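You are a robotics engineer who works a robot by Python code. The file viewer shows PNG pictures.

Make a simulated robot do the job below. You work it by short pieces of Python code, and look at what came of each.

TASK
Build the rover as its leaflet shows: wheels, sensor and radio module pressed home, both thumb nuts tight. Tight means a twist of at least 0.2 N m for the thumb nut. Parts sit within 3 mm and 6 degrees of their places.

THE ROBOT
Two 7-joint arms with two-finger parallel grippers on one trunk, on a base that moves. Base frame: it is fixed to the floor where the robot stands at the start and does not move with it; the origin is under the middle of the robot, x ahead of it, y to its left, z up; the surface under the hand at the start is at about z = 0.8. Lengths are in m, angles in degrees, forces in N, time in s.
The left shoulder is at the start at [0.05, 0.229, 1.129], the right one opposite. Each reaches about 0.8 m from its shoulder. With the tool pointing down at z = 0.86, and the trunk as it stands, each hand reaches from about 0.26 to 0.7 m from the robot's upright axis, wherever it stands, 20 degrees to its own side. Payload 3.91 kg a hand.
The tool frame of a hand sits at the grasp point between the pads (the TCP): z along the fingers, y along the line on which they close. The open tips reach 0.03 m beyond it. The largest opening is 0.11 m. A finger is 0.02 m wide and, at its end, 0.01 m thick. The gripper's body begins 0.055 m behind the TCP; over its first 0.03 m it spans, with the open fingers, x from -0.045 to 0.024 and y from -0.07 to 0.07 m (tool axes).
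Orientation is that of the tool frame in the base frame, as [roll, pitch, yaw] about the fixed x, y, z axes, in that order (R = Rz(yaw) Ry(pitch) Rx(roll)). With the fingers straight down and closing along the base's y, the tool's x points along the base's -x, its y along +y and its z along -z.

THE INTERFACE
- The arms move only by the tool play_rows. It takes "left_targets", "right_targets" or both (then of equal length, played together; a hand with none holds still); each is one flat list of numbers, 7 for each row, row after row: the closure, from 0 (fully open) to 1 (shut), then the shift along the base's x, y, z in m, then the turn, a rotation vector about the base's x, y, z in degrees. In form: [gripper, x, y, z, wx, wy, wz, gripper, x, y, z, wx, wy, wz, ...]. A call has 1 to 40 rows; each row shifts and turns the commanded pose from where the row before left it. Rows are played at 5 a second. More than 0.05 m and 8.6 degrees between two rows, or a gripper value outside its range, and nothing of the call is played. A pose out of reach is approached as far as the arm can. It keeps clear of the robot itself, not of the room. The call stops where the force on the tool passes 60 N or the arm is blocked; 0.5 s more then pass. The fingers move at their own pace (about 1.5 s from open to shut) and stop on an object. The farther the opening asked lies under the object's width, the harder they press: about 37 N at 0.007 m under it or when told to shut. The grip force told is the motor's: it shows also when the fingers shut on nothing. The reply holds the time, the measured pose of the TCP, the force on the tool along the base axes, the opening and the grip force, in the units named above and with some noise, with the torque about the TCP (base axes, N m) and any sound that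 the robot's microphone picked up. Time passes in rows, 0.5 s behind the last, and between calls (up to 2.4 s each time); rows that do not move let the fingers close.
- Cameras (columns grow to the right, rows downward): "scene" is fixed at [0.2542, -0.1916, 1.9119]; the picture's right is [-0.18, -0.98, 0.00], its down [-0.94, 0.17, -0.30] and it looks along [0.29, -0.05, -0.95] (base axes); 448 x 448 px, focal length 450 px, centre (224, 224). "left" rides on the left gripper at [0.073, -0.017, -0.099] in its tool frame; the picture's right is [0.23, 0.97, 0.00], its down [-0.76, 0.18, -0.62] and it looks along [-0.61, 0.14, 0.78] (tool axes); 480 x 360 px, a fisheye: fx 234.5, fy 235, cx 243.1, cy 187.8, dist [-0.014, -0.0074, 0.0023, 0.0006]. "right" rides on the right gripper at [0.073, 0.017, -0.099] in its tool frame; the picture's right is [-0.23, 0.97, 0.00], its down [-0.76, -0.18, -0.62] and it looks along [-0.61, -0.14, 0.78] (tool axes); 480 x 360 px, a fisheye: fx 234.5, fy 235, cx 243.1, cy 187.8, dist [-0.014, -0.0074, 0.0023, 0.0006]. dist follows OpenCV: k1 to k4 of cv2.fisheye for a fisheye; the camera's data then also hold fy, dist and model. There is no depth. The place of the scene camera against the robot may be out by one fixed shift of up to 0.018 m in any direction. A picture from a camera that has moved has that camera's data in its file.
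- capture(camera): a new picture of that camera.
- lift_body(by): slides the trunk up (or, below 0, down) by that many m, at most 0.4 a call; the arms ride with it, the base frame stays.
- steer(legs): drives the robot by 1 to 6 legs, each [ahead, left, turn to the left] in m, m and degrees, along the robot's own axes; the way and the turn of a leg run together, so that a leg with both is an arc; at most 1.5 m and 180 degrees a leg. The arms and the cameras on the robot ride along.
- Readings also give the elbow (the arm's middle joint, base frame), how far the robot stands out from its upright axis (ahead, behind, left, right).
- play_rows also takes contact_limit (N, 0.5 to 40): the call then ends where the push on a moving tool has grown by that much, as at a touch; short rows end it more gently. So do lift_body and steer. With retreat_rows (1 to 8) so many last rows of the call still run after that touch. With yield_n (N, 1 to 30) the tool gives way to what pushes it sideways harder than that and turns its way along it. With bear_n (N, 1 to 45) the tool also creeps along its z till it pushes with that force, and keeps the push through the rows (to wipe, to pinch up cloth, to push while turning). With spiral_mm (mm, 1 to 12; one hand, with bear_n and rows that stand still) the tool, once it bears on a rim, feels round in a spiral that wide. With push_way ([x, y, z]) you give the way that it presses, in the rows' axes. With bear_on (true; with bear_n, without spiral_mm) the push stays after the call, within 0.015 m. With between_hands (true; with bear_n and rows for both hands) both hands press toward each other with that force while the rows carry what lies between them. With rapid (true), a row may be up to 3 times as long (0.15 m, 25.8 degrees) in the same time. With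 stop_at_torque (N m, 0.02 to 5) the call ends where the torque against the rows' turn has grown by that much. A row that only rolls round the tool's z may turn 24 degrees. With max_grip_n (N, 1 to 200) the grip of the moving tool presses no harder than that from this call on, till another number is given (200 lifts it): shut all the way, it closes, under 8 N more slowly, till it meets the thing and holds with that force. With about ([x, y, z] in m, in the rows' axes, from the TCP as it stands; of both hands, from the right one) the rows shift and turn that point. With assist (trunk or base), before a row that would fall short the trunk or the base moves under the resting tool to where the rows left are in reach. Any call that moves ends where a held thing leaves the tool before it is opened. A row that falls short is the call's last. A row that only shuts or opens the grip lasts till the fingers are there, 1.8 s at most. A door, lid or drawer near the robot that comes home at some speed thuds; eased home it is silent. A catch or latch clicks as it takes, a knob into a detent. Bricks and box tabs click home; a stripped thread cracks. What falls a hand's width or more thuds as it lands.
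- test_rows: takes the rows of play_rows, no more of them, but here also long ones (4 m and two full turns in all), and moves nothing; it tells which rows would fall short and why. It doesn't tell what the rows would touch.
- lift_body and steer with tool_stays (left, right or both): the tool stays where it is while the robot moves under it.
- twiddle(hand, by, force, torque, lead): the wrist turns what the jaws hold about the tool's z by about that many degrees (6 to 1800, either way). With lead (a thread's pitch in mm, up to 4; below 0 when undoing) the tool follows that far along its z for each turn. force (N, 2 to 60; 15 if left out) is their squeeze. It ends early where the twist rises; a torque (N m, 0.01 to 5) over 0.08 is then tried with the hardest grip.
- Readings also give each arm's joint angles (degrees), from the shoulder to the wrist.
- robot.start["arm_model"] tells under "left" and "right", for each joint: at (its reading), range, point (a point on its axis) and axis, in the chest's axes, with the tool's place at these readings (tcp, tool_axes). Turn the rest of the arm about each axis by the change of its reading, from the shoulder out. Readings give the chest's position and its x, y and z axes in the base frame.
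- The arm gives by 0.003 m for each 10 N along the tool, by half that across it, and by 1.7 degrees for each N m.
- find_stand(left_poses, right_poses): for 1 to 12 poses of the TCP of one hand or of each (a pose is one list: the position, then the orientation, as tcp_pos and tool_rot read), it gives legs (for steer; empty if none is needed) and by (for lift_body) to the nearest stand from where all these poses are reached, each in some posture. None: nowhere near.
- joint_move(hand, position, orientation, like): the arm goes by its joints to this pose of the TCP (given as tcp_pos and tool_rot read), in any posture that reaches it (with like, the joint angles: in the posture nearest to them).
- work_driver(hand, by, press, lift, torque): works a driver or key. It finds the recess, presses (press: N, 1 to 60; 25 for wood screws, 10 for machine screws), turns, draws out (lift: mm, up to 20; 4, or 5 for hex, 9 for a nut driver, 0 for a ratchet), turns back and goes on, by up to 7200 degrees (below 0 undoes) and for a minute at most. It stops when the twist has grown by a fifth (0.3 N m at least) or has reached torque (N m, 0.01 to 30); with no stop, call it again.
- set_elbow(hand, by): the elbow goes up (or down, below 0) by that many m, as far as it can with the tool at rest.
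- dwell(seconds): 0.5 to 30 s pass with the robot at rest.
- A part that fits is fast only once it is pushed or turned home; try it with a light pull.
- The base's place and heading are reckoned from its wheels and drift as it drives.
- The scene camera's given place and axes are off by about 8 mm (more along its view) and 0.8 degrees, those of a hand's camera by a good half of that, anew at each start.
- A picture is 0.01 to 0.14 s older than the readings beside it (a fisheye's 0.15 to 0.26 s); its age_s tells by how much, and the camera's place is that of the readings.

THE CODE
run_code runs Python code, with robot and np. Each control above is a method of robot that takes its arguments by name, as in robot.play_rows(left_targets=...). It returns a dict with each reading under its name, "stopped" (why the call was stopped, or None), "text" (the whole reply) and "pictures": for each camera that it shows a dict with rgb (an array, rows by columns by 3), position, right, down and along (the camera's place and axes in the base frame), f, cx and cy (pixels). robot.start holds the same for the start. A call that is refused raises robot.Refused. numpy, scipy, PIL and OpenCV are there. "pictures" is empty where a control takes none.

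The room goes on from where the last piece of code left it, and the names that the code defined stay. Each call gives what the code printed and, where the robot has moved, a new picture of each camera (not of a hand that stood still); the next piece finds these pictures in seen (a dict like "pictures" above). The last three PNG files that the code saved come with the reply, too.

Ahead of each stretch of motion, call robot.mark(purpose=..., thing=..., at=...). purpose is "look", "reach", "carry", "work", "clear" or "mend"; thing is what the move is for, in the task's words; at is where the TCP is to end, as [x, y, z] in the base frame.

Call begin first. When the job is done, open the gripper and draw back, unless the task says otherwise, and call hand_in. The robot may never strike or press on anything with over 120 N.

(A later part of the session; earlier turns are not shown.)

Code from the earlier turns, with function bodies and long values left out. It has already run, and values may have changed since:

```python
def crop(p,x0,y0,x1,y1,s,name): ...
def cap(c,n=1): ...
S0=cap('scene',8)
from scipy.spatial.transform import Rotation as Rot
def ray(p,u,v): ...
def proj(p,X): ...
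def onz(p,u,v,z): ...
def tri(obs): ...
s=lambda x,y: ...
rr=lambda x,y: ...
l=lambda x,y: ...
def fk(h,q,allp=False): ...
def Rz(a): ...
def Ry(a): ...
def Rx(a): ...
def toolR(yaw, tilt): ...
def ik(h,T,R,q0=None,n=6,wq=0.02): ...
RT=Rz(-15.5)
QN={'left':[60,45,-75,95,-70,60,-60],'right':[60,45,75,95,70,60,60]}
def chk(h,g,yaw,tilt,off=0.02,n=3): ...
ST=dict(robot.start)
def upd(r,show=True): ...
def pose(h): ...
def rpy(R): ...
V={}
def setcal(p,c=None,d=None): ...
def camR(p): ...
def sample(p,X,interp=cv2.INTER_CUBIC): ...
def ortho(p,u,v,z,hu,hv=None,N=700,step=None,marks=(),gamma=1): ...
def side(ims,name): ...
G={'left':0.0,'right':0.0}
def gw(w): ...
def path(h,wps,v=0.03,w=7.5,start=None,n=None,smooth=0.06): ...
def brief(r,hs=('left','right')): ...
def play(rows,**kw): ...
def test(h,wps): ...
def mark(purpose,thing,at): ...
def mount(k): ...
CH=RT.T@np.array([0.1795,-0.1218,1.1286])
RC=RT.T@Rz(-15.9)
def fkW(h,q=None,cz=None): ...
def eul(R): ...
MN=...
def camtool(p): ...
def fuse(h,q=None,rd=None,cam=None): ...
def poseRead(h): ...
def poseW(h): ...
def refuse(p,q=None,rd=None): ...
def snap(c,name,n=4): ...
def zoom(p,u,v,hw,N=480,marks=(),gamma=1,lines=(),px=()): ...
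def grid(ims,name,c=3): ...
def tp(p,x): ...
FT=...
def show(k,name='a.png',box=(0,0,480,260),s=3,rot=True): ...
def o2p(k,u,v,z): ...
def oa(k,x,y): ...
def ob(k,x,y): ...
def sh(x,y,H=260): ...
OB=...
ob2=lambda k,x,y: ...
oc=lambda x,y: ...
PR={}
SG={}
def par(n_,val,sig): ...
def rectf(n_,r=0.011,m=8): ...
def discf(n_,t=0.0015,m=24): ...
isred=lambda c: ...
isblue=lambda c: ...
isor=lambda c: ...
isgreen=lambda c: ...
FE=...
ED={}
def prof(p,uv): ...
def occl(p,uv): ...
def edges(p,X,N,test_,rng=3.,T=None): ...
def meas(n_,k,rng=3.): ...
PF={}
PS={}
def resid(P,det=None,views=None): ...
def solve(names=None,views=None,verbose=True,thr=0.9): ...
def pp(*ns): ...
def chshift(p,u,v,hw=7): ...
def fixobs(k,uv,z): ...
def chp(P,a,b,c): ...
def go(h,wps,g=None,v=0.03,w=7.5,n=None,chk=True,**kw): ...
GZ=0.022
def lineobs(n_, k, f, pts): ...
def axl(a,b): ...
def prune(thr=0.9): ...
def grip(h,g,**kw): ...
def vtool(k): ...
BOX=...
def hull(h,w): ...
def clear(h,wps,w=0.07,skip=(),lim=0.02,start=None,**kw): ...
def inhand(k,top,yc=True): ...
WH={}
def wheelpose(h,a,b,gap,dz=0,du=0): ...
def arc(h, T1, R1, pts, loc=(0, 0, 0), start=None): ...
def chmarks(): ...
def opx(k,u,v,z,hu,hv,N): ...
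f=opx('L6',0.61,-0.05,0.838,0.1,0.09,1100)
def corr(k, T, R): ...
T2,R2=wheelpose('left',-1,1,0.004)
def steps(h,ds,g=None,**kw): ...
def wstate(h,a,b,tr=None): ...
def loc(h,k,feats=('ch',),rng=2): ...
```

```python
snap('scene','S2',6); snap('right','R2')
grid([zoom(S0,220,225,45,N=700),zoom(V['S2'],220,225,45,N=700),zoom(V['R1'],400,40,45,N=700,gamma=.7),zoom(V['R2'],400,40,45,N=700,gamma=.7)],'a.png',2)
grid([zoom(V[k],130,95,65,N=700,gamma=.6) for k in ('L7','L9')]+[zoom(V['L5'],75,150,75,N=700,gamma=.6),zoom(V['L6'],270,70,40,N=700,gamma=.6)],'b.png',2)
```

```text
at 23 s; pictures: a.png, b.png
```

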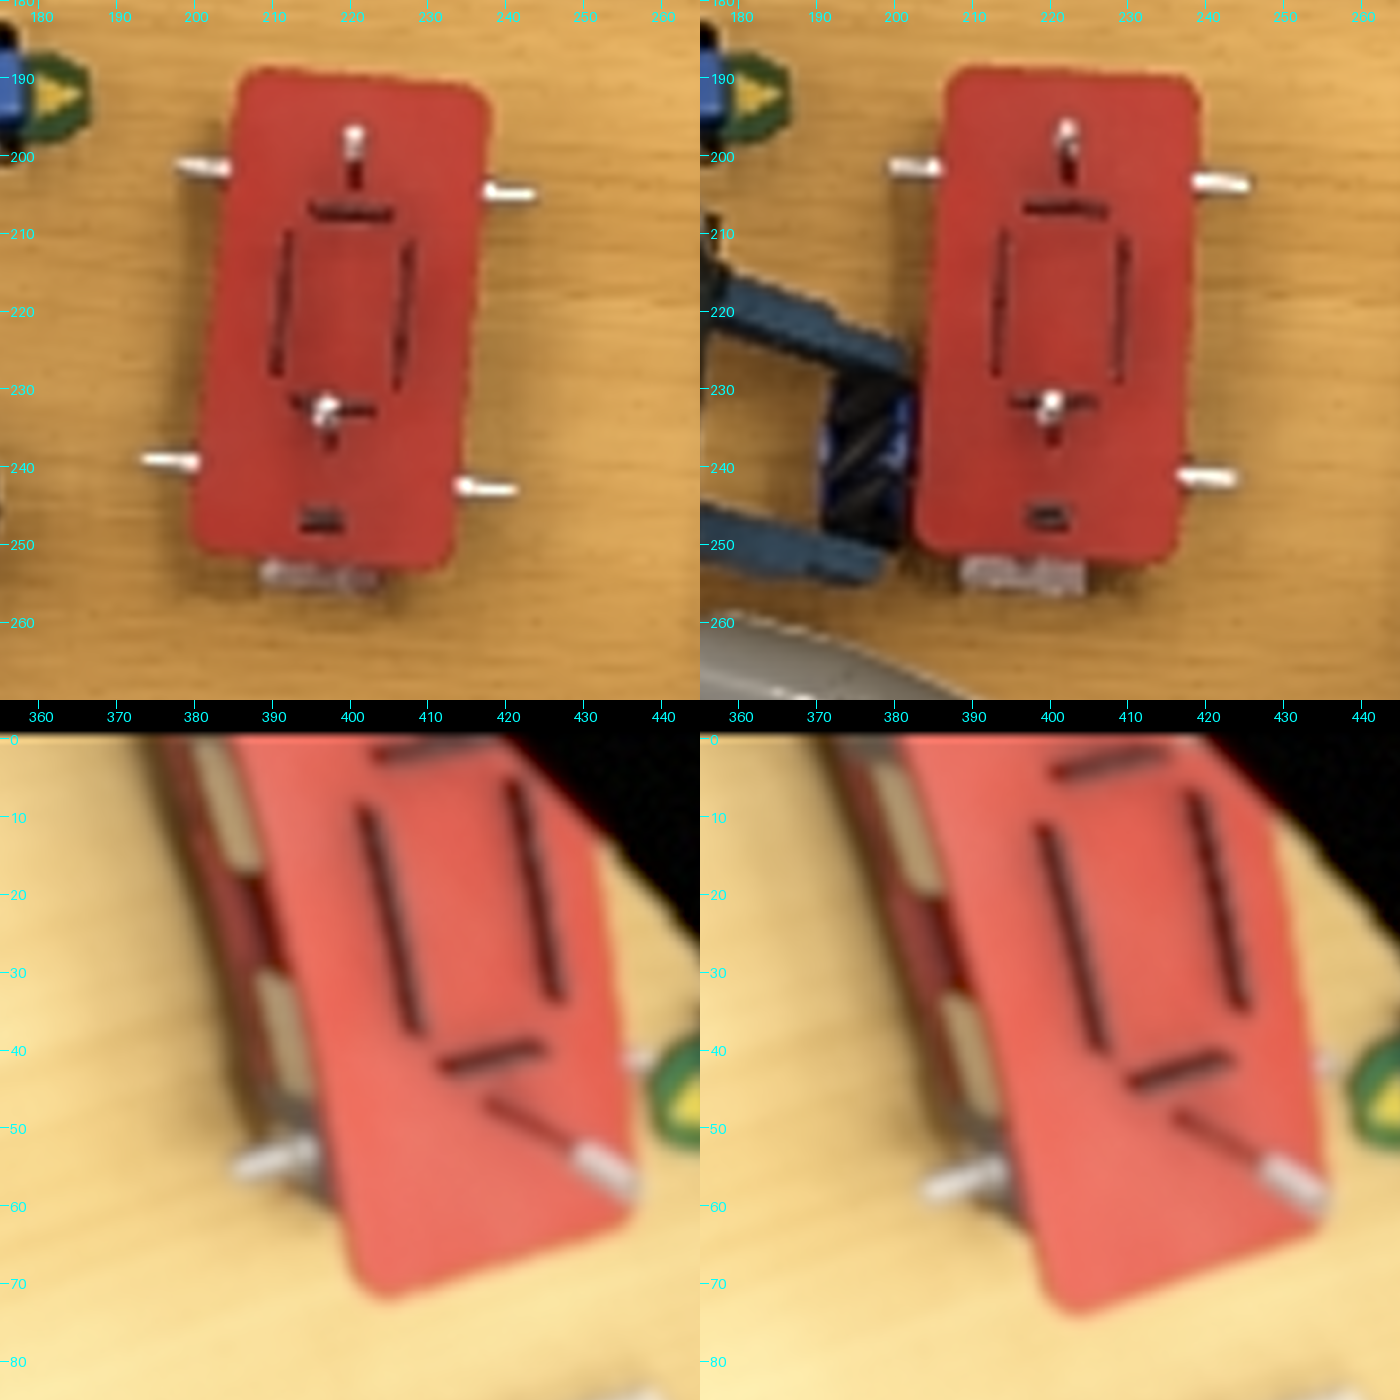

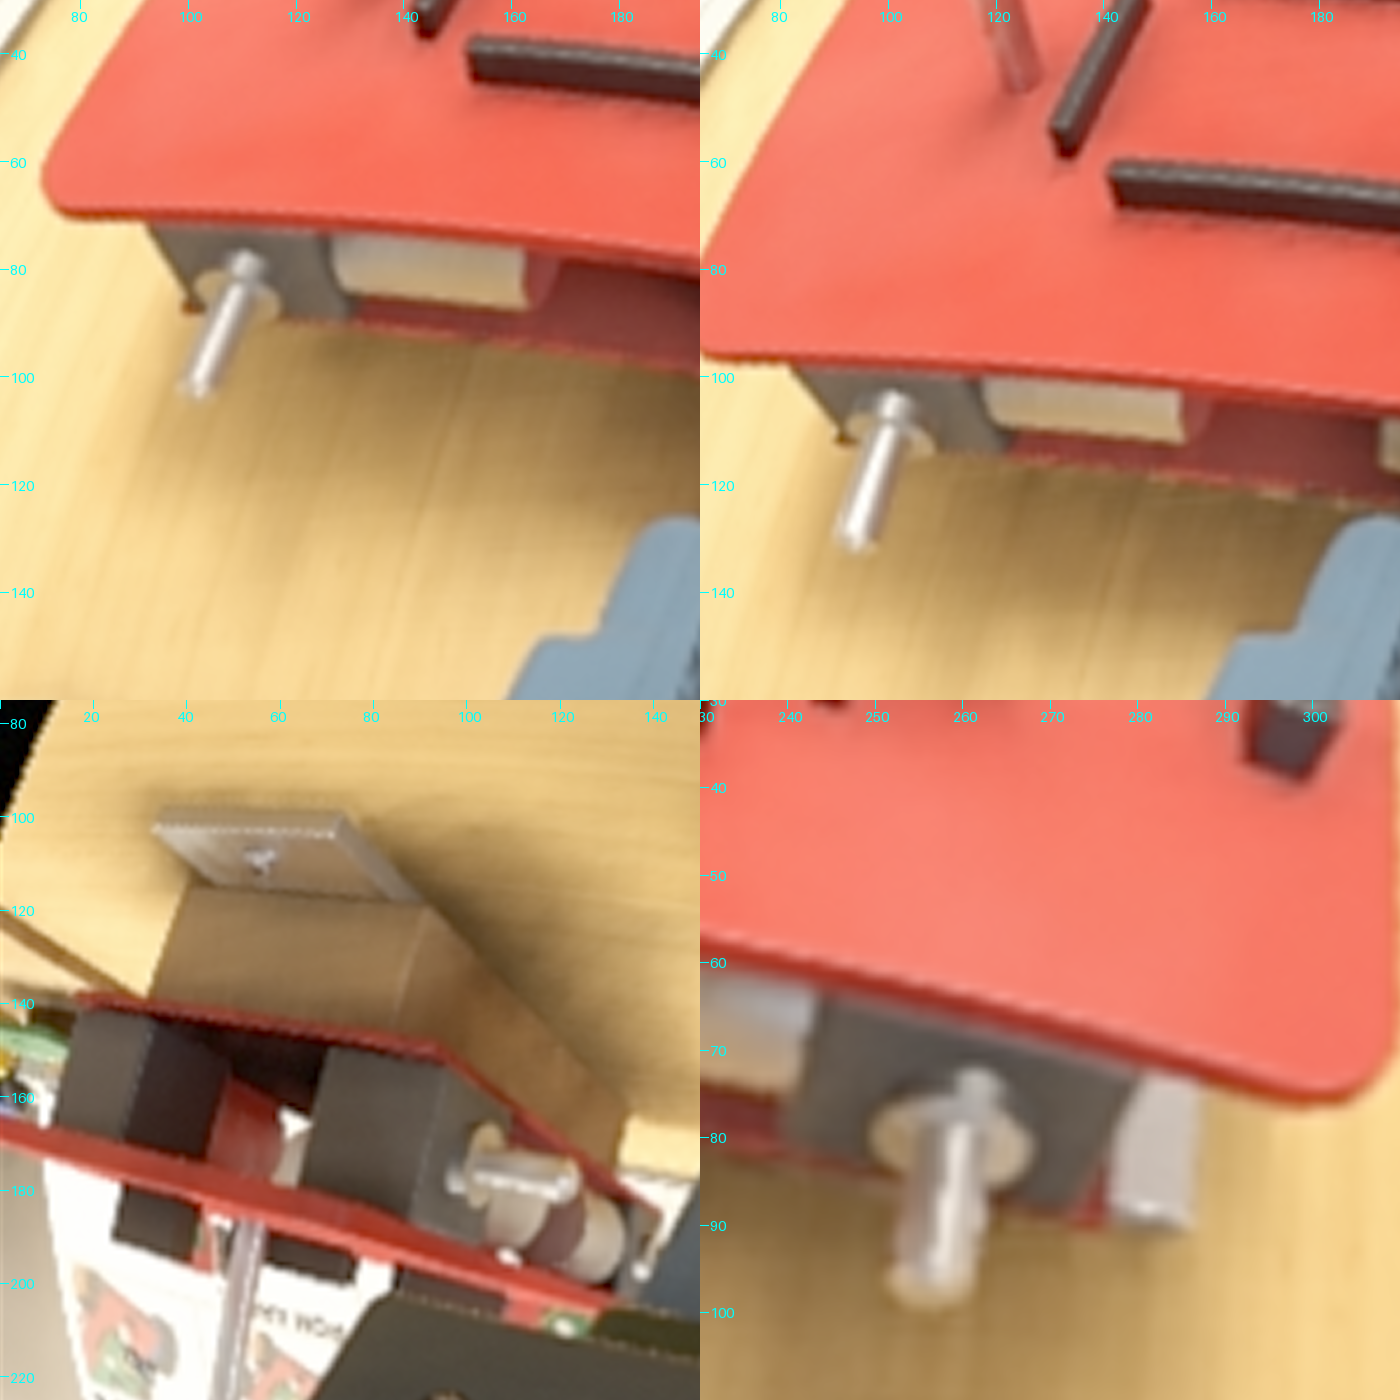

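```python
for k in ('L8','L9'): ED.pop(('ch',k)); PR.pop('dv_'+k); V[k].pop('dv',None)
def cpt(P,ep,X):
    cu,cv,an,dz,rx,ry=P['cp_'+ep]; c_,s_=np.cos(an),np.sin(an)
    R=np.array([[c_,-s_,0],[s_,c_,0],[0,0,1]])@np.array([[1,0,ry],[0,1,-rx],[-ry,rx,1]])
    return np.asarray(X,float)@R.T+[cu,cv,P['ch'][3]+dz]
def epoch(ep,init=None,tilt=1e-4):
    global EP
    init=PR['cp_'+EP][:3] if init is None else init
    par('cp_'+ep,[*init,0,0,0],np.array([.01,.01,.1,tilt*.04,tilt,tilt])); EP=ep
    def f(P,o,m=10,r=.011):
        hl,hw,t=P['ch'][4:]; s_=np.linspace(-1,1,m); X=[];N=[]
        for sg in (-1,1):
            X+=[np.c_[np.full(m,sg*hl),s_*(hw-r),np.zeros(m)],np.c_[s_*(hl-r),np.full(m,sg*hw),np.zeros(m)]]; N+=[np.tile([sg,0,0],(m,1)),np.tile([0,sg,0],(m,1))]
        X=cpt(P,ep,np.vstack(X)); N=cpt(P,ep,np.vstack(N))-cpt(P,ep,[0,0,0]); X[:,2]-=t*(((o-X)*N).sum(1)>0); return X,N
    FE['c_'+ep]=(f,isred)
def C(*X): return cpt(PR,EP,X if len(X)==3 else X[0])
def axp(a,b,out=0,P=None): 
    P=P or PR; return (a*P['ax'][0]+P['ax'][3],b*(P['ax'][1]+out),P['ax'][2])
def chmarks(p=None): return list(FE['c_'+EP][0](PR,np.array([.6,-.09,2]) if p is None else p['p0'])[0])+[C(axp(a,b,o)) for o in (-.014,0) for a in (-1,1) for b in (-1,1)]+[C(a*PR['stud'][0]+PR['stud'][2],0,c*PR['stud'][1]) for a in (-1,1) for c in (0,1)]
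def fitch(ks,rngs=(5,2,1.2),dv=False):
    for r_ in rngs:
        for k in ks: meas('c_'+EP,k,r_)
        solve(['cp_'+EP]+(['dv_'+k for k in ks] if dv else []),ks,verbose=False)
    pp('cp_'+EP)
epoch('a',[0.6145,-0.095,0.04]); setcal(V['L9']); fitch(['L9','R2'])
def wheelpose(h,a,b,gap,dz=0,du=0):
    c,d=WH[h]; al=np.degrees(np.arctan2(d[0],d[2])); R=toolR(b*90+np.degrees(PR['cp_'+EP][2]),-(90-al))
    return C(np.array(axp(a,b,gap+.025))+[du,0,dz])-R@c,R
def wstate(h,a,b,tr=None):
    t,R=tr or poseW(h); c,d=WH[h]; m=Rz(np.degrees(PR['cp_'+EP][2])).T@(t+R@(c+d*.025)-C(axp(a,b))); print(h,'mouth - tip (mm)',(m*1000).round(1)); return m
wstate('left',-1,1)
def go2(wl,wr,gl=None,gr=None,v=0.03,w=7.5,dry=False,**kw):
    n=max(len(path('left',wl,v,w)),len(path('right',wr,v,w))); rows={'left':path('left',wl,v,w,n=n),'right':path('right',wr,v,w,n=n)}
    if gl is not None: rows['left'][:,0]=gl
    if gr is not None: rows['right'][:,0]=gr
    tx=robot.test_rows(**{h+'_targets':a.ravel().tolist() for h,a in rows.items()})['text']
    if dry: print(n,tx); return
    if 'would fall short' in tx: raise RuntimeError(tx)
    return play(rows,**kw)
t,R=poseW('left')
wl=[(t-R[:,2]*0.05,R),((0.70,0.12,1.0),toolR(80,-35))]; wr=[((0.58,-0.14,1.0),toolR(20,12))]
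go2(wl,wr,dry=True); clear('left',wl,0.08); clear('right',wr,0.085)
for y in (45,55,65,75):
    R=toolR(y,45); T=np.array([.546,.166,.816])-R[:,2]*GZ; q,e=ik('right',RC.T@(T-CH),RC.T@R,QN['right'],n=1); print(y,q,e)
```

```text
rms 2.03 n 57
rms 1.82 n 56
rms 1.45 n 50
cp_a [614.8 -95.9  48.4   0.   -0.   -0. ] +- [0.1 0.1 2.4 0.  0.1 0.1]
left mouth - tip (mm) [ 0.9 -9.9  2.3]
11 every row is in reach
clearance {('finger', 'chassis'): (0.0023, 0.03)}
clearance {}
45 [  72.  -12. -108.   97. -155.   67.  -98.] 0.0
55 [  70.   -7. -105.   98. -154.   59. -110.] 0.0
65 [  70.   -4. -104.   98. -148.   50. -123.] 0.0
75 [  75.   -3. -106.   96. -138.   39. -135.] 0.0
at 23 s; pictures: scene
```

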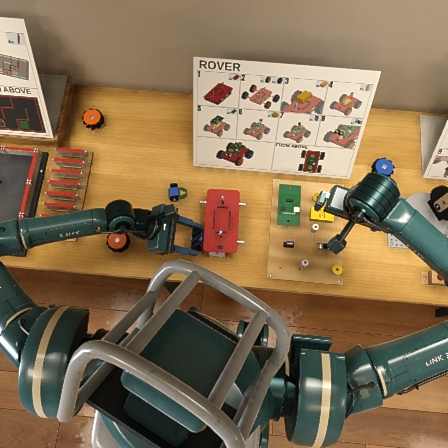

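```python
mark('clear','blue wheel',wl[-1][0])
grip('left',gw(0.082))
snap('left','L10'); zoom(V['L10'],250,140,60,N=700,gamma=.7).save('a.png')
```

```text
t 24.0 stopped: None
  > left_mean force: [0.5, 0.4, 0.63]
  > right_mean force: [-0.18, 0.39, 0.03]
  > left joints allow a turn about the tool's z of: [130.0, -300.0]
  left [ 0.5629 -0.0178  0.8536] yaw/tilt/roll [ 90.4 -48.1   0.2] F [ 0.2 -0.6 -0.2] T [-0.02  0.04  0.01] open 0.0817 0.0 q [66.9, 52.7, -93.2, 119.7, -87.3, 35.1, -35.0] cz 1.1286
at 24 s; pictures: scene, left, a.png
```

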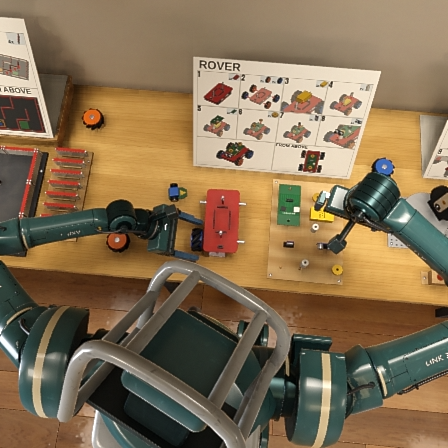

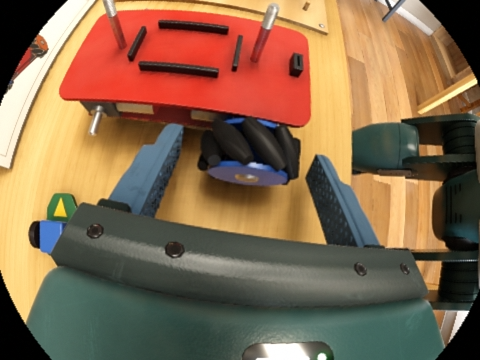

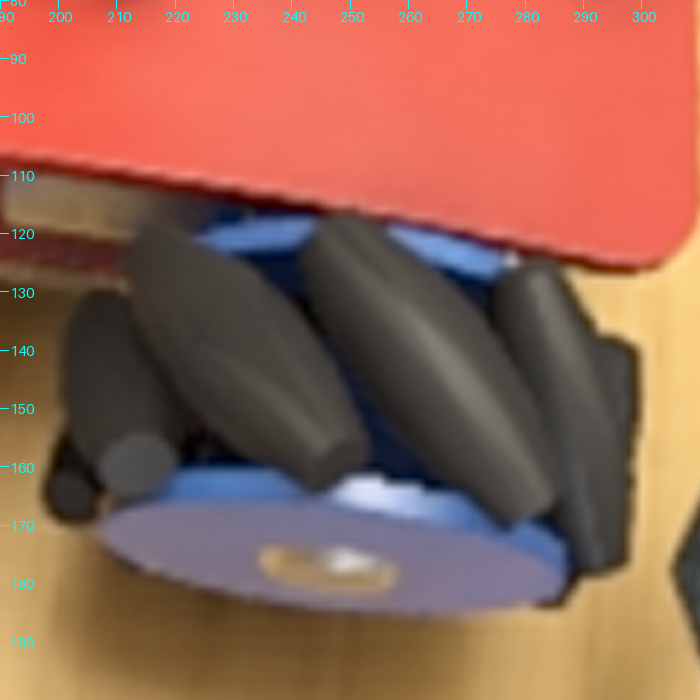

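```python
t,R=poseW('left')
wl=[(t-R[:,2]*0.05,R),((0.70,0.12,1.0),toolR(80,-35))]; wr=[((0.60,-0.13,1.0),toolR(20,10))]
mark('reach','orange wheel',(0.537,0.153,0.832))
go2(wl,wr,gr=gw(0.085))
snap('left','L11'); snap('right','R3')
for k in ('L11','R3'): print(V[k]['fk'][0],V[k]['rd'][0],V[k]['camt'][0])
side([ortho(V[k],0.61,-0.06,0.838,0.11,0.11,N=740,marks=chmarks(V[k])) for k in ('L11','R3')],'a.png')
p=V['R3']; side([zoom(p,*proj(p,tp(p,(0,sg*.0425,.03))),25,marks=[tp(p,(x,sg*(p['open']/2+PR['fing'][0]),.03)) for x in (-.01,.01)],gamma=.7) for sg in (-1,1)],'b.png')
```

```text
t 26.8 stopped: None
  > left joints allow a turn about the tool's z of: [110.0, -260.0]
  > right joints allow a turn about the tool's z of: [280.0, -50.0]
  left [0.7011 0.12   0.9985] yaw/tilt/roll [ 80.3 -35.    0.4] F [-0.1  0.2  0.3] T [-0.01  0.02  0.01] open 0.0817 0.1 q [87.1, 51.2, -81.2, 87.2, -60.6, 81.1, -64.4] cz 1.1311
  right [ 0.6006 -0.1297  0.9979] yaw/tilt/roll [20.2  9.9 -0.1] F [ 0.6 -1.   0.7] T [0.03 0.05 0.03] open 0.0849 0.0 q [97.5, 29.9, -87.2, 115.8, -90.3, 89.0, -114.5] cz 1.1311
[0.701  0.1201 0.9983] [0.7014 0.1198 0.9989] [0.7004 0.121  0.9983]
[ 0.601  -0.1296  0.9976] [ 0.5993 -0.13    0.9988] [ 0.6017 -0.1289  0.9992]
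at 27 s; pictures: scene, right, left, a.png, b.png
```

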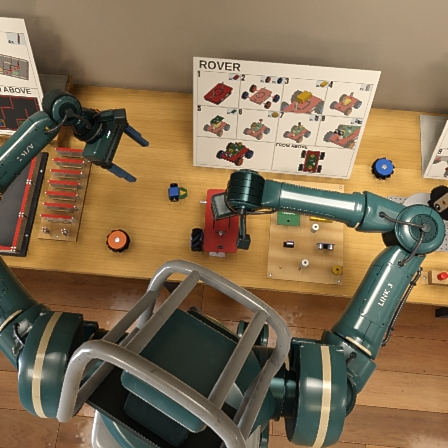

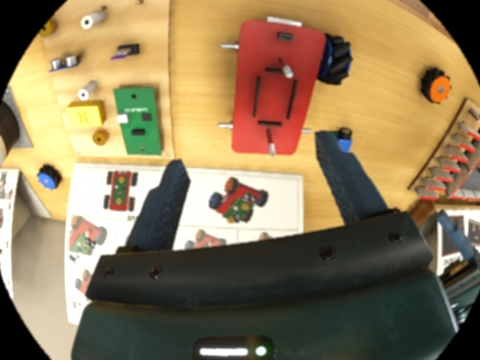

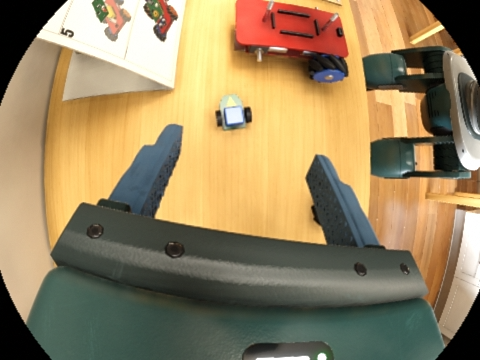

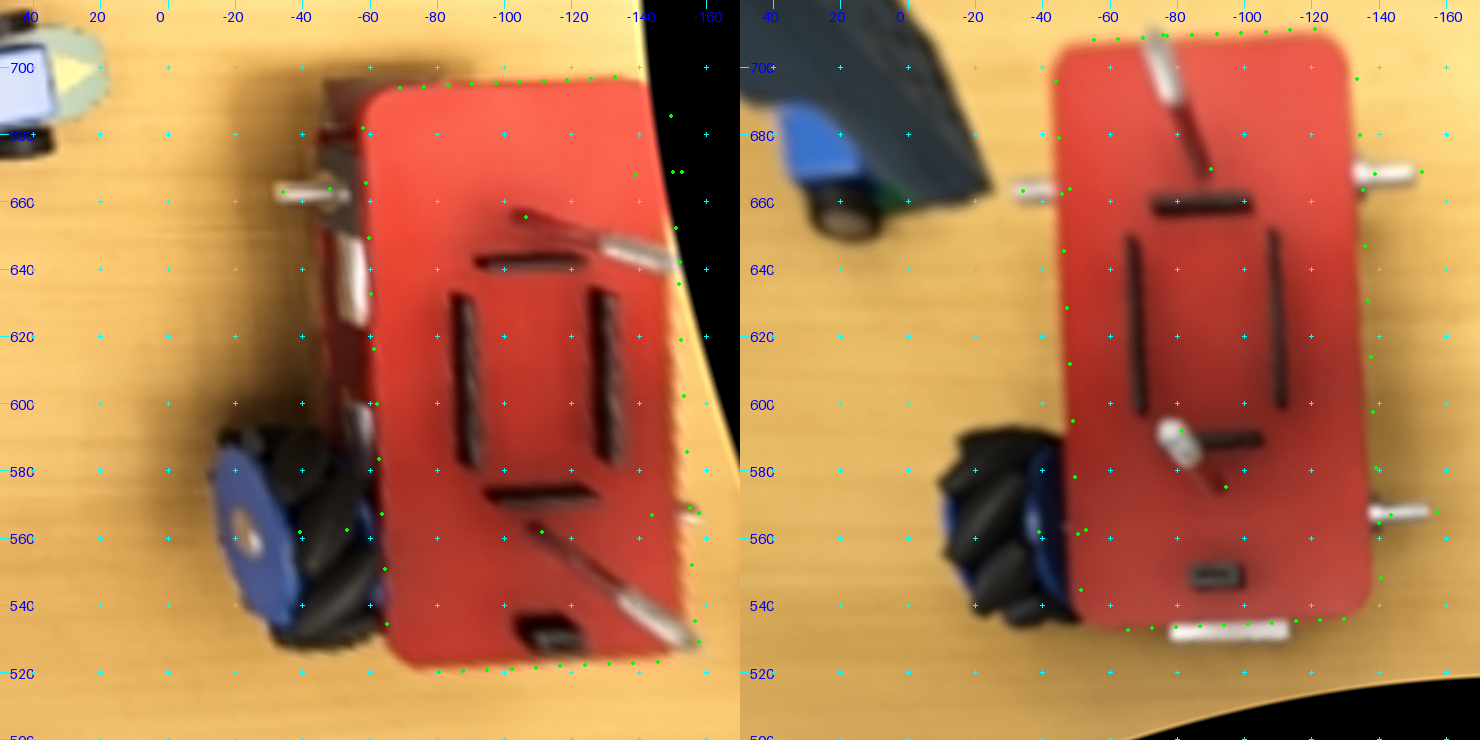

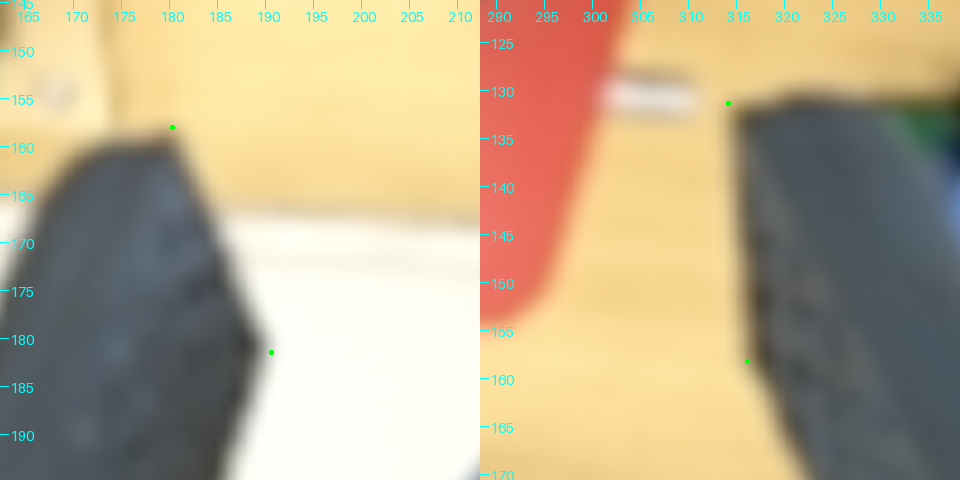

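```python
def fuse(h,q=None,rd=None,cam=None):
    L=[(np.array([.6,.6,.4]),fkW(h,q,ST['chest position'][2])),(np.array([.25,.25,.35]),rd or poseRead(h))]
    if cam is not None: L.append((np.array([.15,.15,.25]),cam))
    t=sum(a*b[0] for a,b in L)/sum(a for a,_ in L)
    return t,Rot.from_matrix(np.array([b[1] for _,b in L])).mean().as_matrix()
for k in ('L11','R3'):
    p=V[k]; h=p['cam']; t,R=fuse(h,None,p['rd'],p['camt']); p['tool']=(t,R); p['p0']=t+R@MN[h][0]; p['R0']=R@MN[h][1]; setcal(p)
DVS=np.array([.0008]*3+[.0012]*3)
for n_ in PR:
    if n_.startswith('dv_'): SG[n_]=(np.zeros(6),DVS)
_snap2=snap
def snap(c,name,n=4):
    p=_snap2(c,name,n)
    if c!='scene': par('dv_'+name,np.zeros(6),DVS)
    return p
for k in ('L11','R3'): par('dv_'+k,np.zeros(6),DVS)
for key in [k for k in ED if k[0]=='c_a']: ED.pop(key)
epoch('b',[0.6145,-0.094,0.04]); PR.pop('cp_a'); PR.pop('dv_L9',0); PR.pop('dv_R2',0)
FT['R3']={(1,-1):(180.6,158.4),(-1,-1):(190.5,181.2),(1,1):(314.4,131.6),(-1,1):(316,158)}
fitch(['L11','R3'],(4,3))
def cobs(n_,X,k,uv,s_=.6):
    n_=n_+'_'+EP; OB.setdefault(n_,{})[k]=uv; PF[n_]=lambda P,ep=EP:cpt(P,ep,X(P)); PS[n_]=s_
stp=lambda a,c:(lambda P:(a*P['stud'][0]+P['stud'][2],0,c*P['stud'][1]))
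par('sock',[-0.070,0,0.008],np.array([.003,.0003,.003])); PF['sock']=lambda P:chp(P,*P['sock']); PR.pop('p_sock')
f=opx('R3',0.61,-0.06,0.838,0.11,0.11,740); g=lambda x,y:f(x-740,y)
cobs('sock',lambda P:P['sock'],'R3',g(1215,575)); cobs('snt',stp(-1,1),'R3',g(1171,433)); cobs('sft',stp(1,1),'R3',g(1155,38))
cobs('anr',lambda P:axp(-1,-1,0,P),'R3',g(1430,511)); cobs('afr',lambda P:axp(1,-1,0,P),'R3',g(1416,174)); cobs('afl',lambda P:axp(1,1,0,P),'R3',g(1014,192))
f=opx('L11',0.61,-0.06,0.838,0.11,0.11,740)
cobs('afl',lambda P:axp(1,1,0,P),'L11',f(277,193)); cobs('snt',stp(-1,1),'L11',f(692,643)); cobs('sock',lambda P:P['sock'],'L11',f(557,639))
for n_ in ('pcb','d_or1'): meas(n_,'R3',3)
solve()
for k in ('L11','R3'): meas('c_b',k,1.5)
for n_ in ('pcb','d_or1'): meas(n_,'R3',1.5)
solve(); prune(); solve(); pp('cal','ch','cp','ax','stud','sock','dv','d_or1','pcb','fing')
ortho(V['R3'],0.63,-0.31,0.82,0.15,0.11,N=1000,marks=[PR[n_] for n_ in PR if n_.startswith('p_')]).save('a.png')
```

```text
rms 1.34 n 73
rms 1.34 n 73
cp_b [615.1 -93.6  44.7   0.    0.    0. ] +- [0.1 0.1 2.6 0.  0.1 0.1]
rms 0.72 n 684
{('ax_fl', 'L6'): array([-0.7,  1.5]), ('ax_nr', 'L2'): array([ 0.7, -0.6]), ('sock_b', 'L11'): array([ 0.5, -0.9]), ('d_or1', 'L4'): array([-0.9]), ('ch_nt', 'L4'): 1.11, ('c_b', 'L11'): 0.84, ('d_or1', 'R3'): 0.96}
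rms 0.65 n 683
{('ax_fl', 'L6'): array([-0.7,  1.5]), ('ax_nr', 'L2'): array([ 0.7, -0.6]), ('sock_b', 'L11'): array([ 0.5, -1. ]), ('afl_b', 'L11'): array([-0.5, -0.8]), ('d_or1', 'L4'): array([-0.9]), ('ch_nt', 'L4'): 1.11, ('d_or1', 'R3'): 0.96}
rms 0.52 n 671
{('ax_fl', 'L6'): array([-0.6,  1.4]), ('ax_nr', 'L2'): array([ 0.7, -0.6]), ('sock_b', 'L11'): array([ 0.5, -0.8]), ('d_or1', 'L4'): array([-0.9]), ('ch_nt', 'L4'): 1.11}
cal_left [-3.4  1.7  4.1  8.8  2.   2.8] +- [0.3 0.4 0.7 1.7 1.6 1.4]
cal_right [-2.7 -2.6 -2.4 -6.4 -1.5 -4.9] +- [0.4 0.5 0.8 2.7 2.3 1.5]
fing [ 1.4  9.8 29.8] +- [0.3 0.1 0.4]
ch [612.8 -88.4   4.4 854.1  81.7  41.8   4.2] +- [0.4 0.4 2.2 0.6 0.2 0.1 0.3]
d_or1 [546.7 166.2 825.7  23. ] +- [0.6 0.7 0.7 0.1]
pcb [ 682.9 -262.5    3.9  822.    55.5   28.4    1.5] +- [0.6 0.6 4.  0.8 0.3 0.2 0.4]
dv_L1 [ 0.9  0.3 -0.4 -0.6  1.  -1. ] +- [0.5 0.6 0.5 1.1 0.9 0.9]
dv_L2 [-0.5  0.1 -0.2 -0.3 -0.1 -0.5] +- [0.4 0.4 0.4 1.1 0.9 0.8]
dv_R1 [ 0.1 -0.2 -0.1 -0.1  0.1  0.1] +- [0.6 0.6 0.6 1.1 1.1 1.1]
dv_L3 [-1.   1.1 -0.3  1.1 -0.6  0.1] +- [0.4 0.4 0.4 1.1 0.9 0.8]
ax [ 50.5  59.5 -15.8   0.4] +- [0.2 0.2 0.2 0.2]
stud [44.2 45.   0.1] +- [0.3 0.4 0.3]
dv_L4 [-0.  -0.6  0.3 -0.2 -0.6  0.8] +- [0.4 0.5 0.5 1.2 1.1 1.1]
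dv_L6 [-0.3 -0.5  0.6  0.2  0.3 -0.4] +- [0.5 0.4 0.5 1.1 1.1 1.1]
dv_L7 [-0.1  0.6  0.2 -0.2 -0.1  0.3] +- [0.5 0.4 0.5 1.2 1.1 1.1]
dv_L11 [ 0.2  0.5  0.1 -0.2  0.1  0.3] +- [0.6 0.6 0.6 1.1 1.1 1.1]
dv_R3 [-0.3 -0.4 -0.2  0.  -0.2  0. ] +- [0.6 0.5 0.5 1.1 1.1 1.1]
cp_b [614.9 -94.   43.2  -0.    0.    0. ] +- [0.5 0.4 2.9 0.  0.1 0.1]
sock [-70.   -0.    7.7] +- [0.3 0.2 0.5]
at 27 s; pictures: a.png
```

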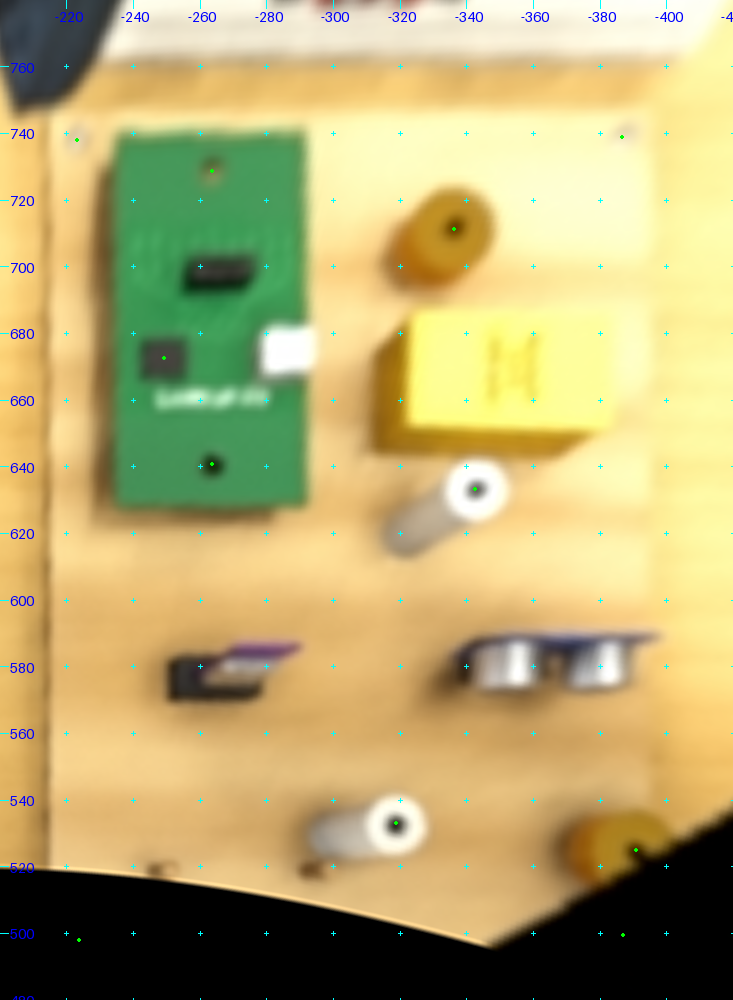

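```python
f=opx('R3',0.63,-0.31,0.82,0.15,0.11,1000)
for n_,x,y in [('pcb_hn',212,465),('pcb_hf',212,170),('nutA',455,228),('spA',476,489),('spB',396,825),('chip',164,359),('tr_fl',78,139),('tr_fr',627,133)]: OB[n_]['R3']=f(x,y)
print('radio top',tri([(V['R3'],*f(303,646)),(V['L2'],*proj(setcal(dict(V['L2']),np.zeros(6),np.zeros(6)),np.array([.588,-.303,.82]))),(V['R1'],*fixobs('R1',proj(setcal(dict(V['R1']),np.zeros(6),np.zeros(6)),np.array([.590,-.272,.82])),.82))]))
BOX['wnl']=(.532,.594,-.052,-.02,.8,.87); BOX['chassis']=(.531,.698,-.139,-.049,.8,.861); BOX['studN']=(.567,.574,-.1,-.092,.85,.9); BOX['studF']=(.655,.663,-.096,-.088,.85,.9)
Rg=toolR(55,45); gp=np.array([*PR['d_or1'][:2],0.8165]); Tg=gp-Rg[:,2]*GZ
wp=arc('right',Tg+[0,0,.012],Rg,[(.55,.45,.955),(.93,.9,.88)],(0,0,GZ))
clear('right',wp,.085,lim=.03)
mark('reach','orange wheel',Tg)
go('right',wp)
snap('right','R4'); p=V['R4']; print(p['fk'][0],p['rd'][0],p['camt'][0])
zoom(p,250,140,60,N=700,gamma=.6,marks=list(FE['d_or1'][0](PR,p['p0'])[0])).save('a.png')
```

```text
radio top (array([ 0.5793, -0.2778,  0.8445]), [array([-0.1,  0.4]), array([ 0.1, -0. ]), array([-0.1, -0.3])])
clearance {('finger', 'or1'): (0.0007, 0.98), ('finger', 'table'): (0.0158, 1.0)}
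t 30.0 stopped: None
  > right joints allow a turn about the tool's z of: [310.0, -100.0]
  right [0.5374 0.154  0.8434] yaw/tilt/roll [54.5 45.1  0.4] F [ 0.3 -0.  -1.1] T [ 0.02 -0.01  0.  ] open 0.0849 0.0 q [78.3, -9.5, -109.3, 98.8, -150.0, 56.2, -102.9] cz 1.1283
[0.5377 0.1542 0.8442] [0.5368 0.1535 0.8428] [0.5362 0.1545 0.8434]
at 30 s; pictures: scene, right, a.png
```

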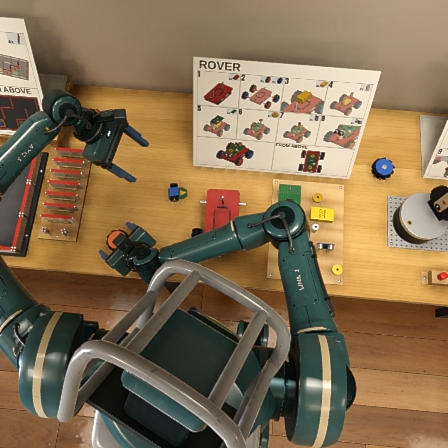

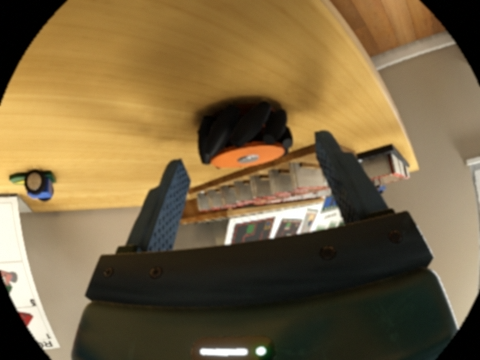

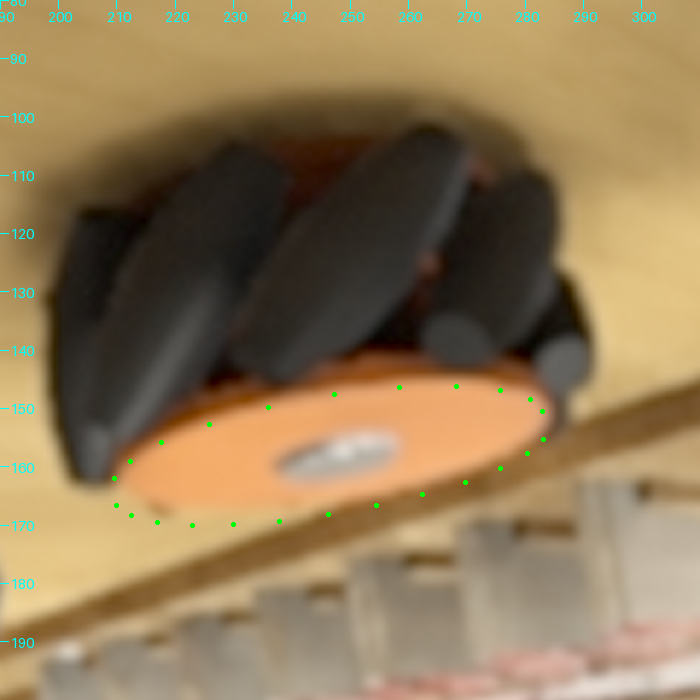

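```python
def likecol(p,X,tol=45):
    c0=np.median(prof(p,proj(p,X)),0); return lambda c:np.linalg.norm(c-c0,axis=-1)<tol
def measdisc(n_,k,rng=3,tol=45,ri=.7):
    if 't'+n_ not in FE: FE['t'+n_]=(discf(n_,0),isor)
    X,N=FE['t'+n_][0](PR,V[k]['p0']); c=PR[n_][:3]
    ED['t'+n_,k]=edges(V[k],X,N,likecol(V[k],c+(X-c)*ri,tol),rng)
OB['or1']['R4']=(248,157.8); OB['toy']['R4']=(39,194)
OB['toy'].pop('R4')
solve(['dv_R4'],['R4']); measdisc('d_or1','R4',3); solve(); measdisc('d_or1','R4',1.5); solve(); pp('cal','d_','dv_R','cap')
p=V['R4']; zoom(p,250,140,60,N=700,gamma=.6,marks=list(FE['td_or1'][0](PR,p['p0'])[0]),px=ED['td_or1','R4'][:,1:3]).save('a.png')
gp=np.array([*PR['d_or1'][:2],PR['d_or1'][2]-.009]); Tg=gp-Rg[:,2]*GZ
print(corr('R4',Tg,Rg)[0]-poseW('right')[0])
go('right',[corr('R4',Tg,Rg)],g=gw(.075),n=2)
snap('right','R5'); measdisc('d_or1','R5',3); solve(['dv_R5'],['R5']); measdisc('d_or1','R5',1.5); solve(['dv_R5'],['R5']); pp('dv_R5')
print(inhand('R5',PR['d_or1'][:3],False))
p=V['R5']; zoom(p,250,150,60,N=700,gamma=.6,marks=list(FE['td_or1'][0](PR,p['p0'])[0]),px=ED['td_or1','R5'][:,1:3]).save('b.png')
```

```text
rms 0.66 n 2
{}
rms 0.59 n 710
{('or1', 'R4'): array([-0.1,  1.2]), ('ax_fl', 'L6'): array([-0.7,  1.5]), ('ax_nr', 'L2'): array([ 0.8, -0.6]), ('d_or1', 'L4'): array([-0.9]), ('ch_nt', 'L4'): 1.07, ('td_or1', 'R4'): 0.76}
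rms 0.54 n 708
{('or1', 'R4'): array([-0.2,  1.3]), ('ax_fl', 'L6'): array([-0.7,  1.5]), ('ax_nr', 'L2'): array([ 0.8, -0.6]), ('d_or1', 'L4'): array([-0.9]), ('ch_nt', 'L4'): 1.07}
cal_left [-3.3  1.8  4.2  9.2  1.7  2.2] +- [0.3 0.4 0.6 1.7 1.5 1.3]
cal_right [-2.7 -2.2 -2.2 -4.5 -1.2 -5.5] +- [0.4 0.5 0.7 2.3 2.1 1.4]
d_blue1 [547.   49.2 824.8  23.1] +- [0.4 0.4 0.5 0.1]
d_or1 [546.7 166.6 825.1  23. ] +- [0.5 0.6 0.6 0.1]
dv_R1 [ 0.1 -0.   0.1 -0.4  0.1 -0.1] +- [0.6 0.6 0.6 1.1 1.1 1.1]
cap [0.9] +- [0.2]
dv_R3 [-0.4 -0.5  0.1 -0.1 -0.1  0.3] +- [0.5 0.4 0.5 1.1 1.1 1. ]
dv_R4 [-0.2  1.2 -0.2  0.1 -0.2 -0.2] +- [0.5 0.5 0.7 1.2 1.2 1.2]
[ 0.0002  0.0001 -0.0129]
t 30.8 stopped: None
  > right joints allow a turn about the tool's z of: [310.0, -100.0]
  right [0.5376 0.1541 0.8308] yaw/tilt/roll [55.  45.   0.4] F [0.3 0.3 0.2] T [-0.    0.01  0.03] open 0.0748 0.1 q [77.0, -9.6, -110.6, 97.6, -151.5, 54.8, -102.8] cz 1.1283
rms 2.34 n 22
{('td_or1', 'R5'): 1.42}
rms 1.63 n 19
{('td_or1', 'R5'): 0.93}
dv_R5 [0.6 0.9 0.6 0.3 0.1 0.1] +- [0.3 0.2 0.7 1.1 1.2 1.2]
(array([-0.0057, -0.0008,  0.0152]), array([0.7075, 0.    , 0.7067]))
at 31 s; pictures: scene, right, a.png, b.png
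```

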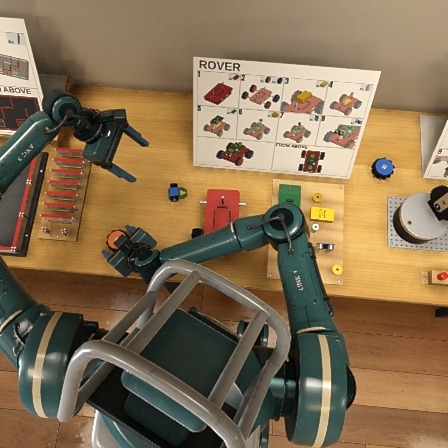

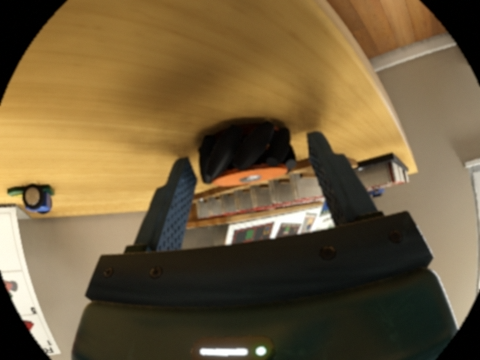

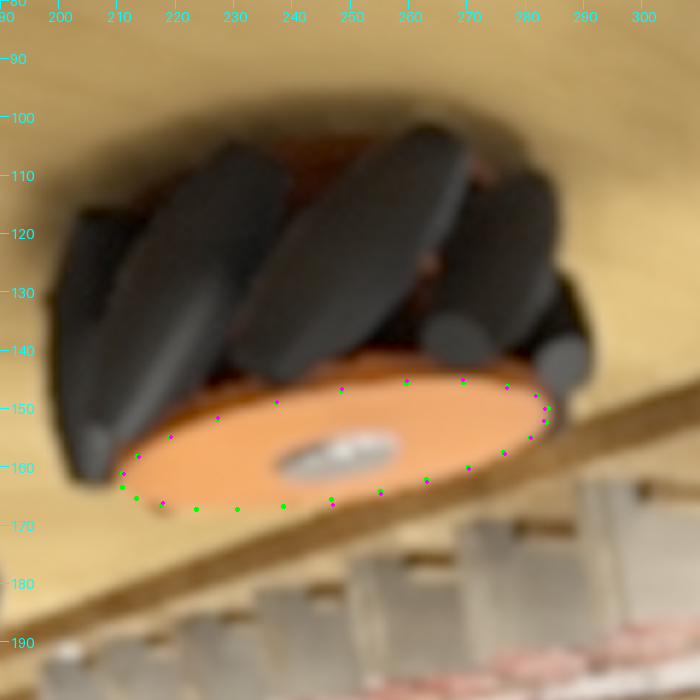

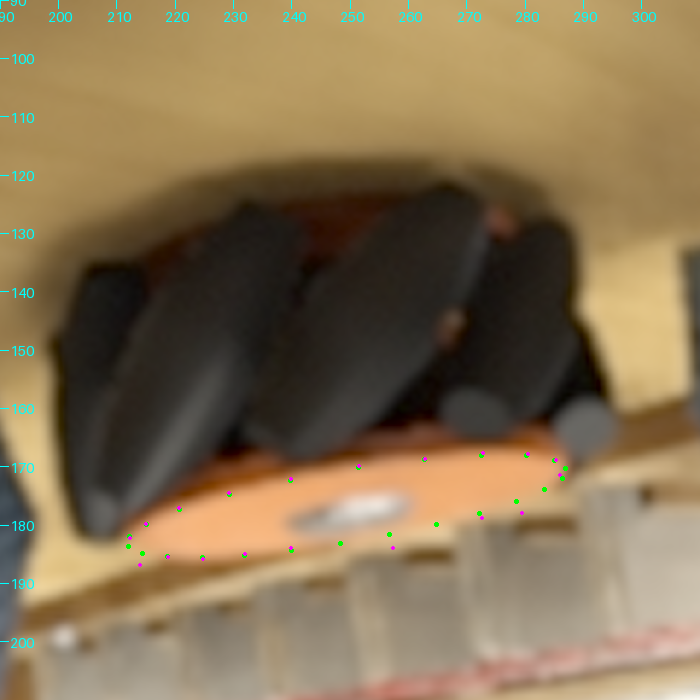

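```python
WH['right']=inhand('R5',PR['d_or1'][:3])
grip('right',1.0); snap('right','R6')
BOX.pop('or1'); BOX['radio']=(.57,.585,-.28,-.255,.8,.845)
def multi(rows,delay={},dry=False,**kw):
    n=max(len(a)+delay.get(h,0) for h,a in rows.items()); out={}
    for h,a in rows.items():
        a=np.asarray(a,float); d=delay.get(h,0); o=np.zeros((n,7)); o[:d,0]=G[h]; o[d:d+len(a)]=a; o[d+len(a):,0]=a[-1,0]; out[h]=o
    tx=robot.test_rows(**{h+'_targets':a.ravel().tolist() for h,a in out.items()})['text']
    if dry: print(n,tx); return
    if 'would fall short' in tx: raise RuntimeError(tx)
    return play(out,**kw)
T1,R1=wheelpose('right',-1,-1,0.022,dz=0.003)
wr=arc('right',T1,R1,[(0,.02,.835),(.12,.2,.90),(.45,.5,.955),(.8,.8,.955),(1,.98,.885)],(0,0,GZ))
clear('right',wr,.06,lim=.03)
TL,RL=wheelpose('left',-1,1,-0.009,dz=0.001)
wl=[(TL-RL[:,2]*.07,RL),(TL-RL[:,2]*.012,RL)]
clear('left',wl,.082)
rows={'left':path('left',wl),'right':path('right',wr,w=8)}
print(len(rows['left']),len(rows['right']))
multi(rows,{'left':len(rows['right'])-len(rows['left'])},dry=True)
grid([zoom(V[k],250,150,60,N=700,gamma=.6) for k in ('R5','R6')],'a.png')
```

```text
t 31.9 stopped: None
  > left_mean force: [-0.03, 0.21, -0.09]
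  > right_mean force: [-0.07, -0.07, 0.18]
  > right joints allow a turn about the tool's z of: [310.0, -100.0]
  right [0.5377 0.1535 0.831 ] yaw/tilt/roll [55.  45.   0.4] F [ 0.  -0.5 -0.3] T [-0.01 -0.01  0.01] open 0.0583 37.3 q [77.0, -9.5, -110.6, 97.7, -151.5, 54.9, -102.8] cz 1.1283
clearance {('finger', 'table'): (0.0047, 0.01), ('body', 'radio'): (0.0179, 1.0), ('finger', 'pcb'): (0.0249, 1.0)}
clearance {('finger', 'wnl'): (0.0086, 0.94), ('finger', 'chassis'): (0.0166, 1.0)}
11 23
23 every row is in reach
at 32 s; pictures: scene, right, a.png
```

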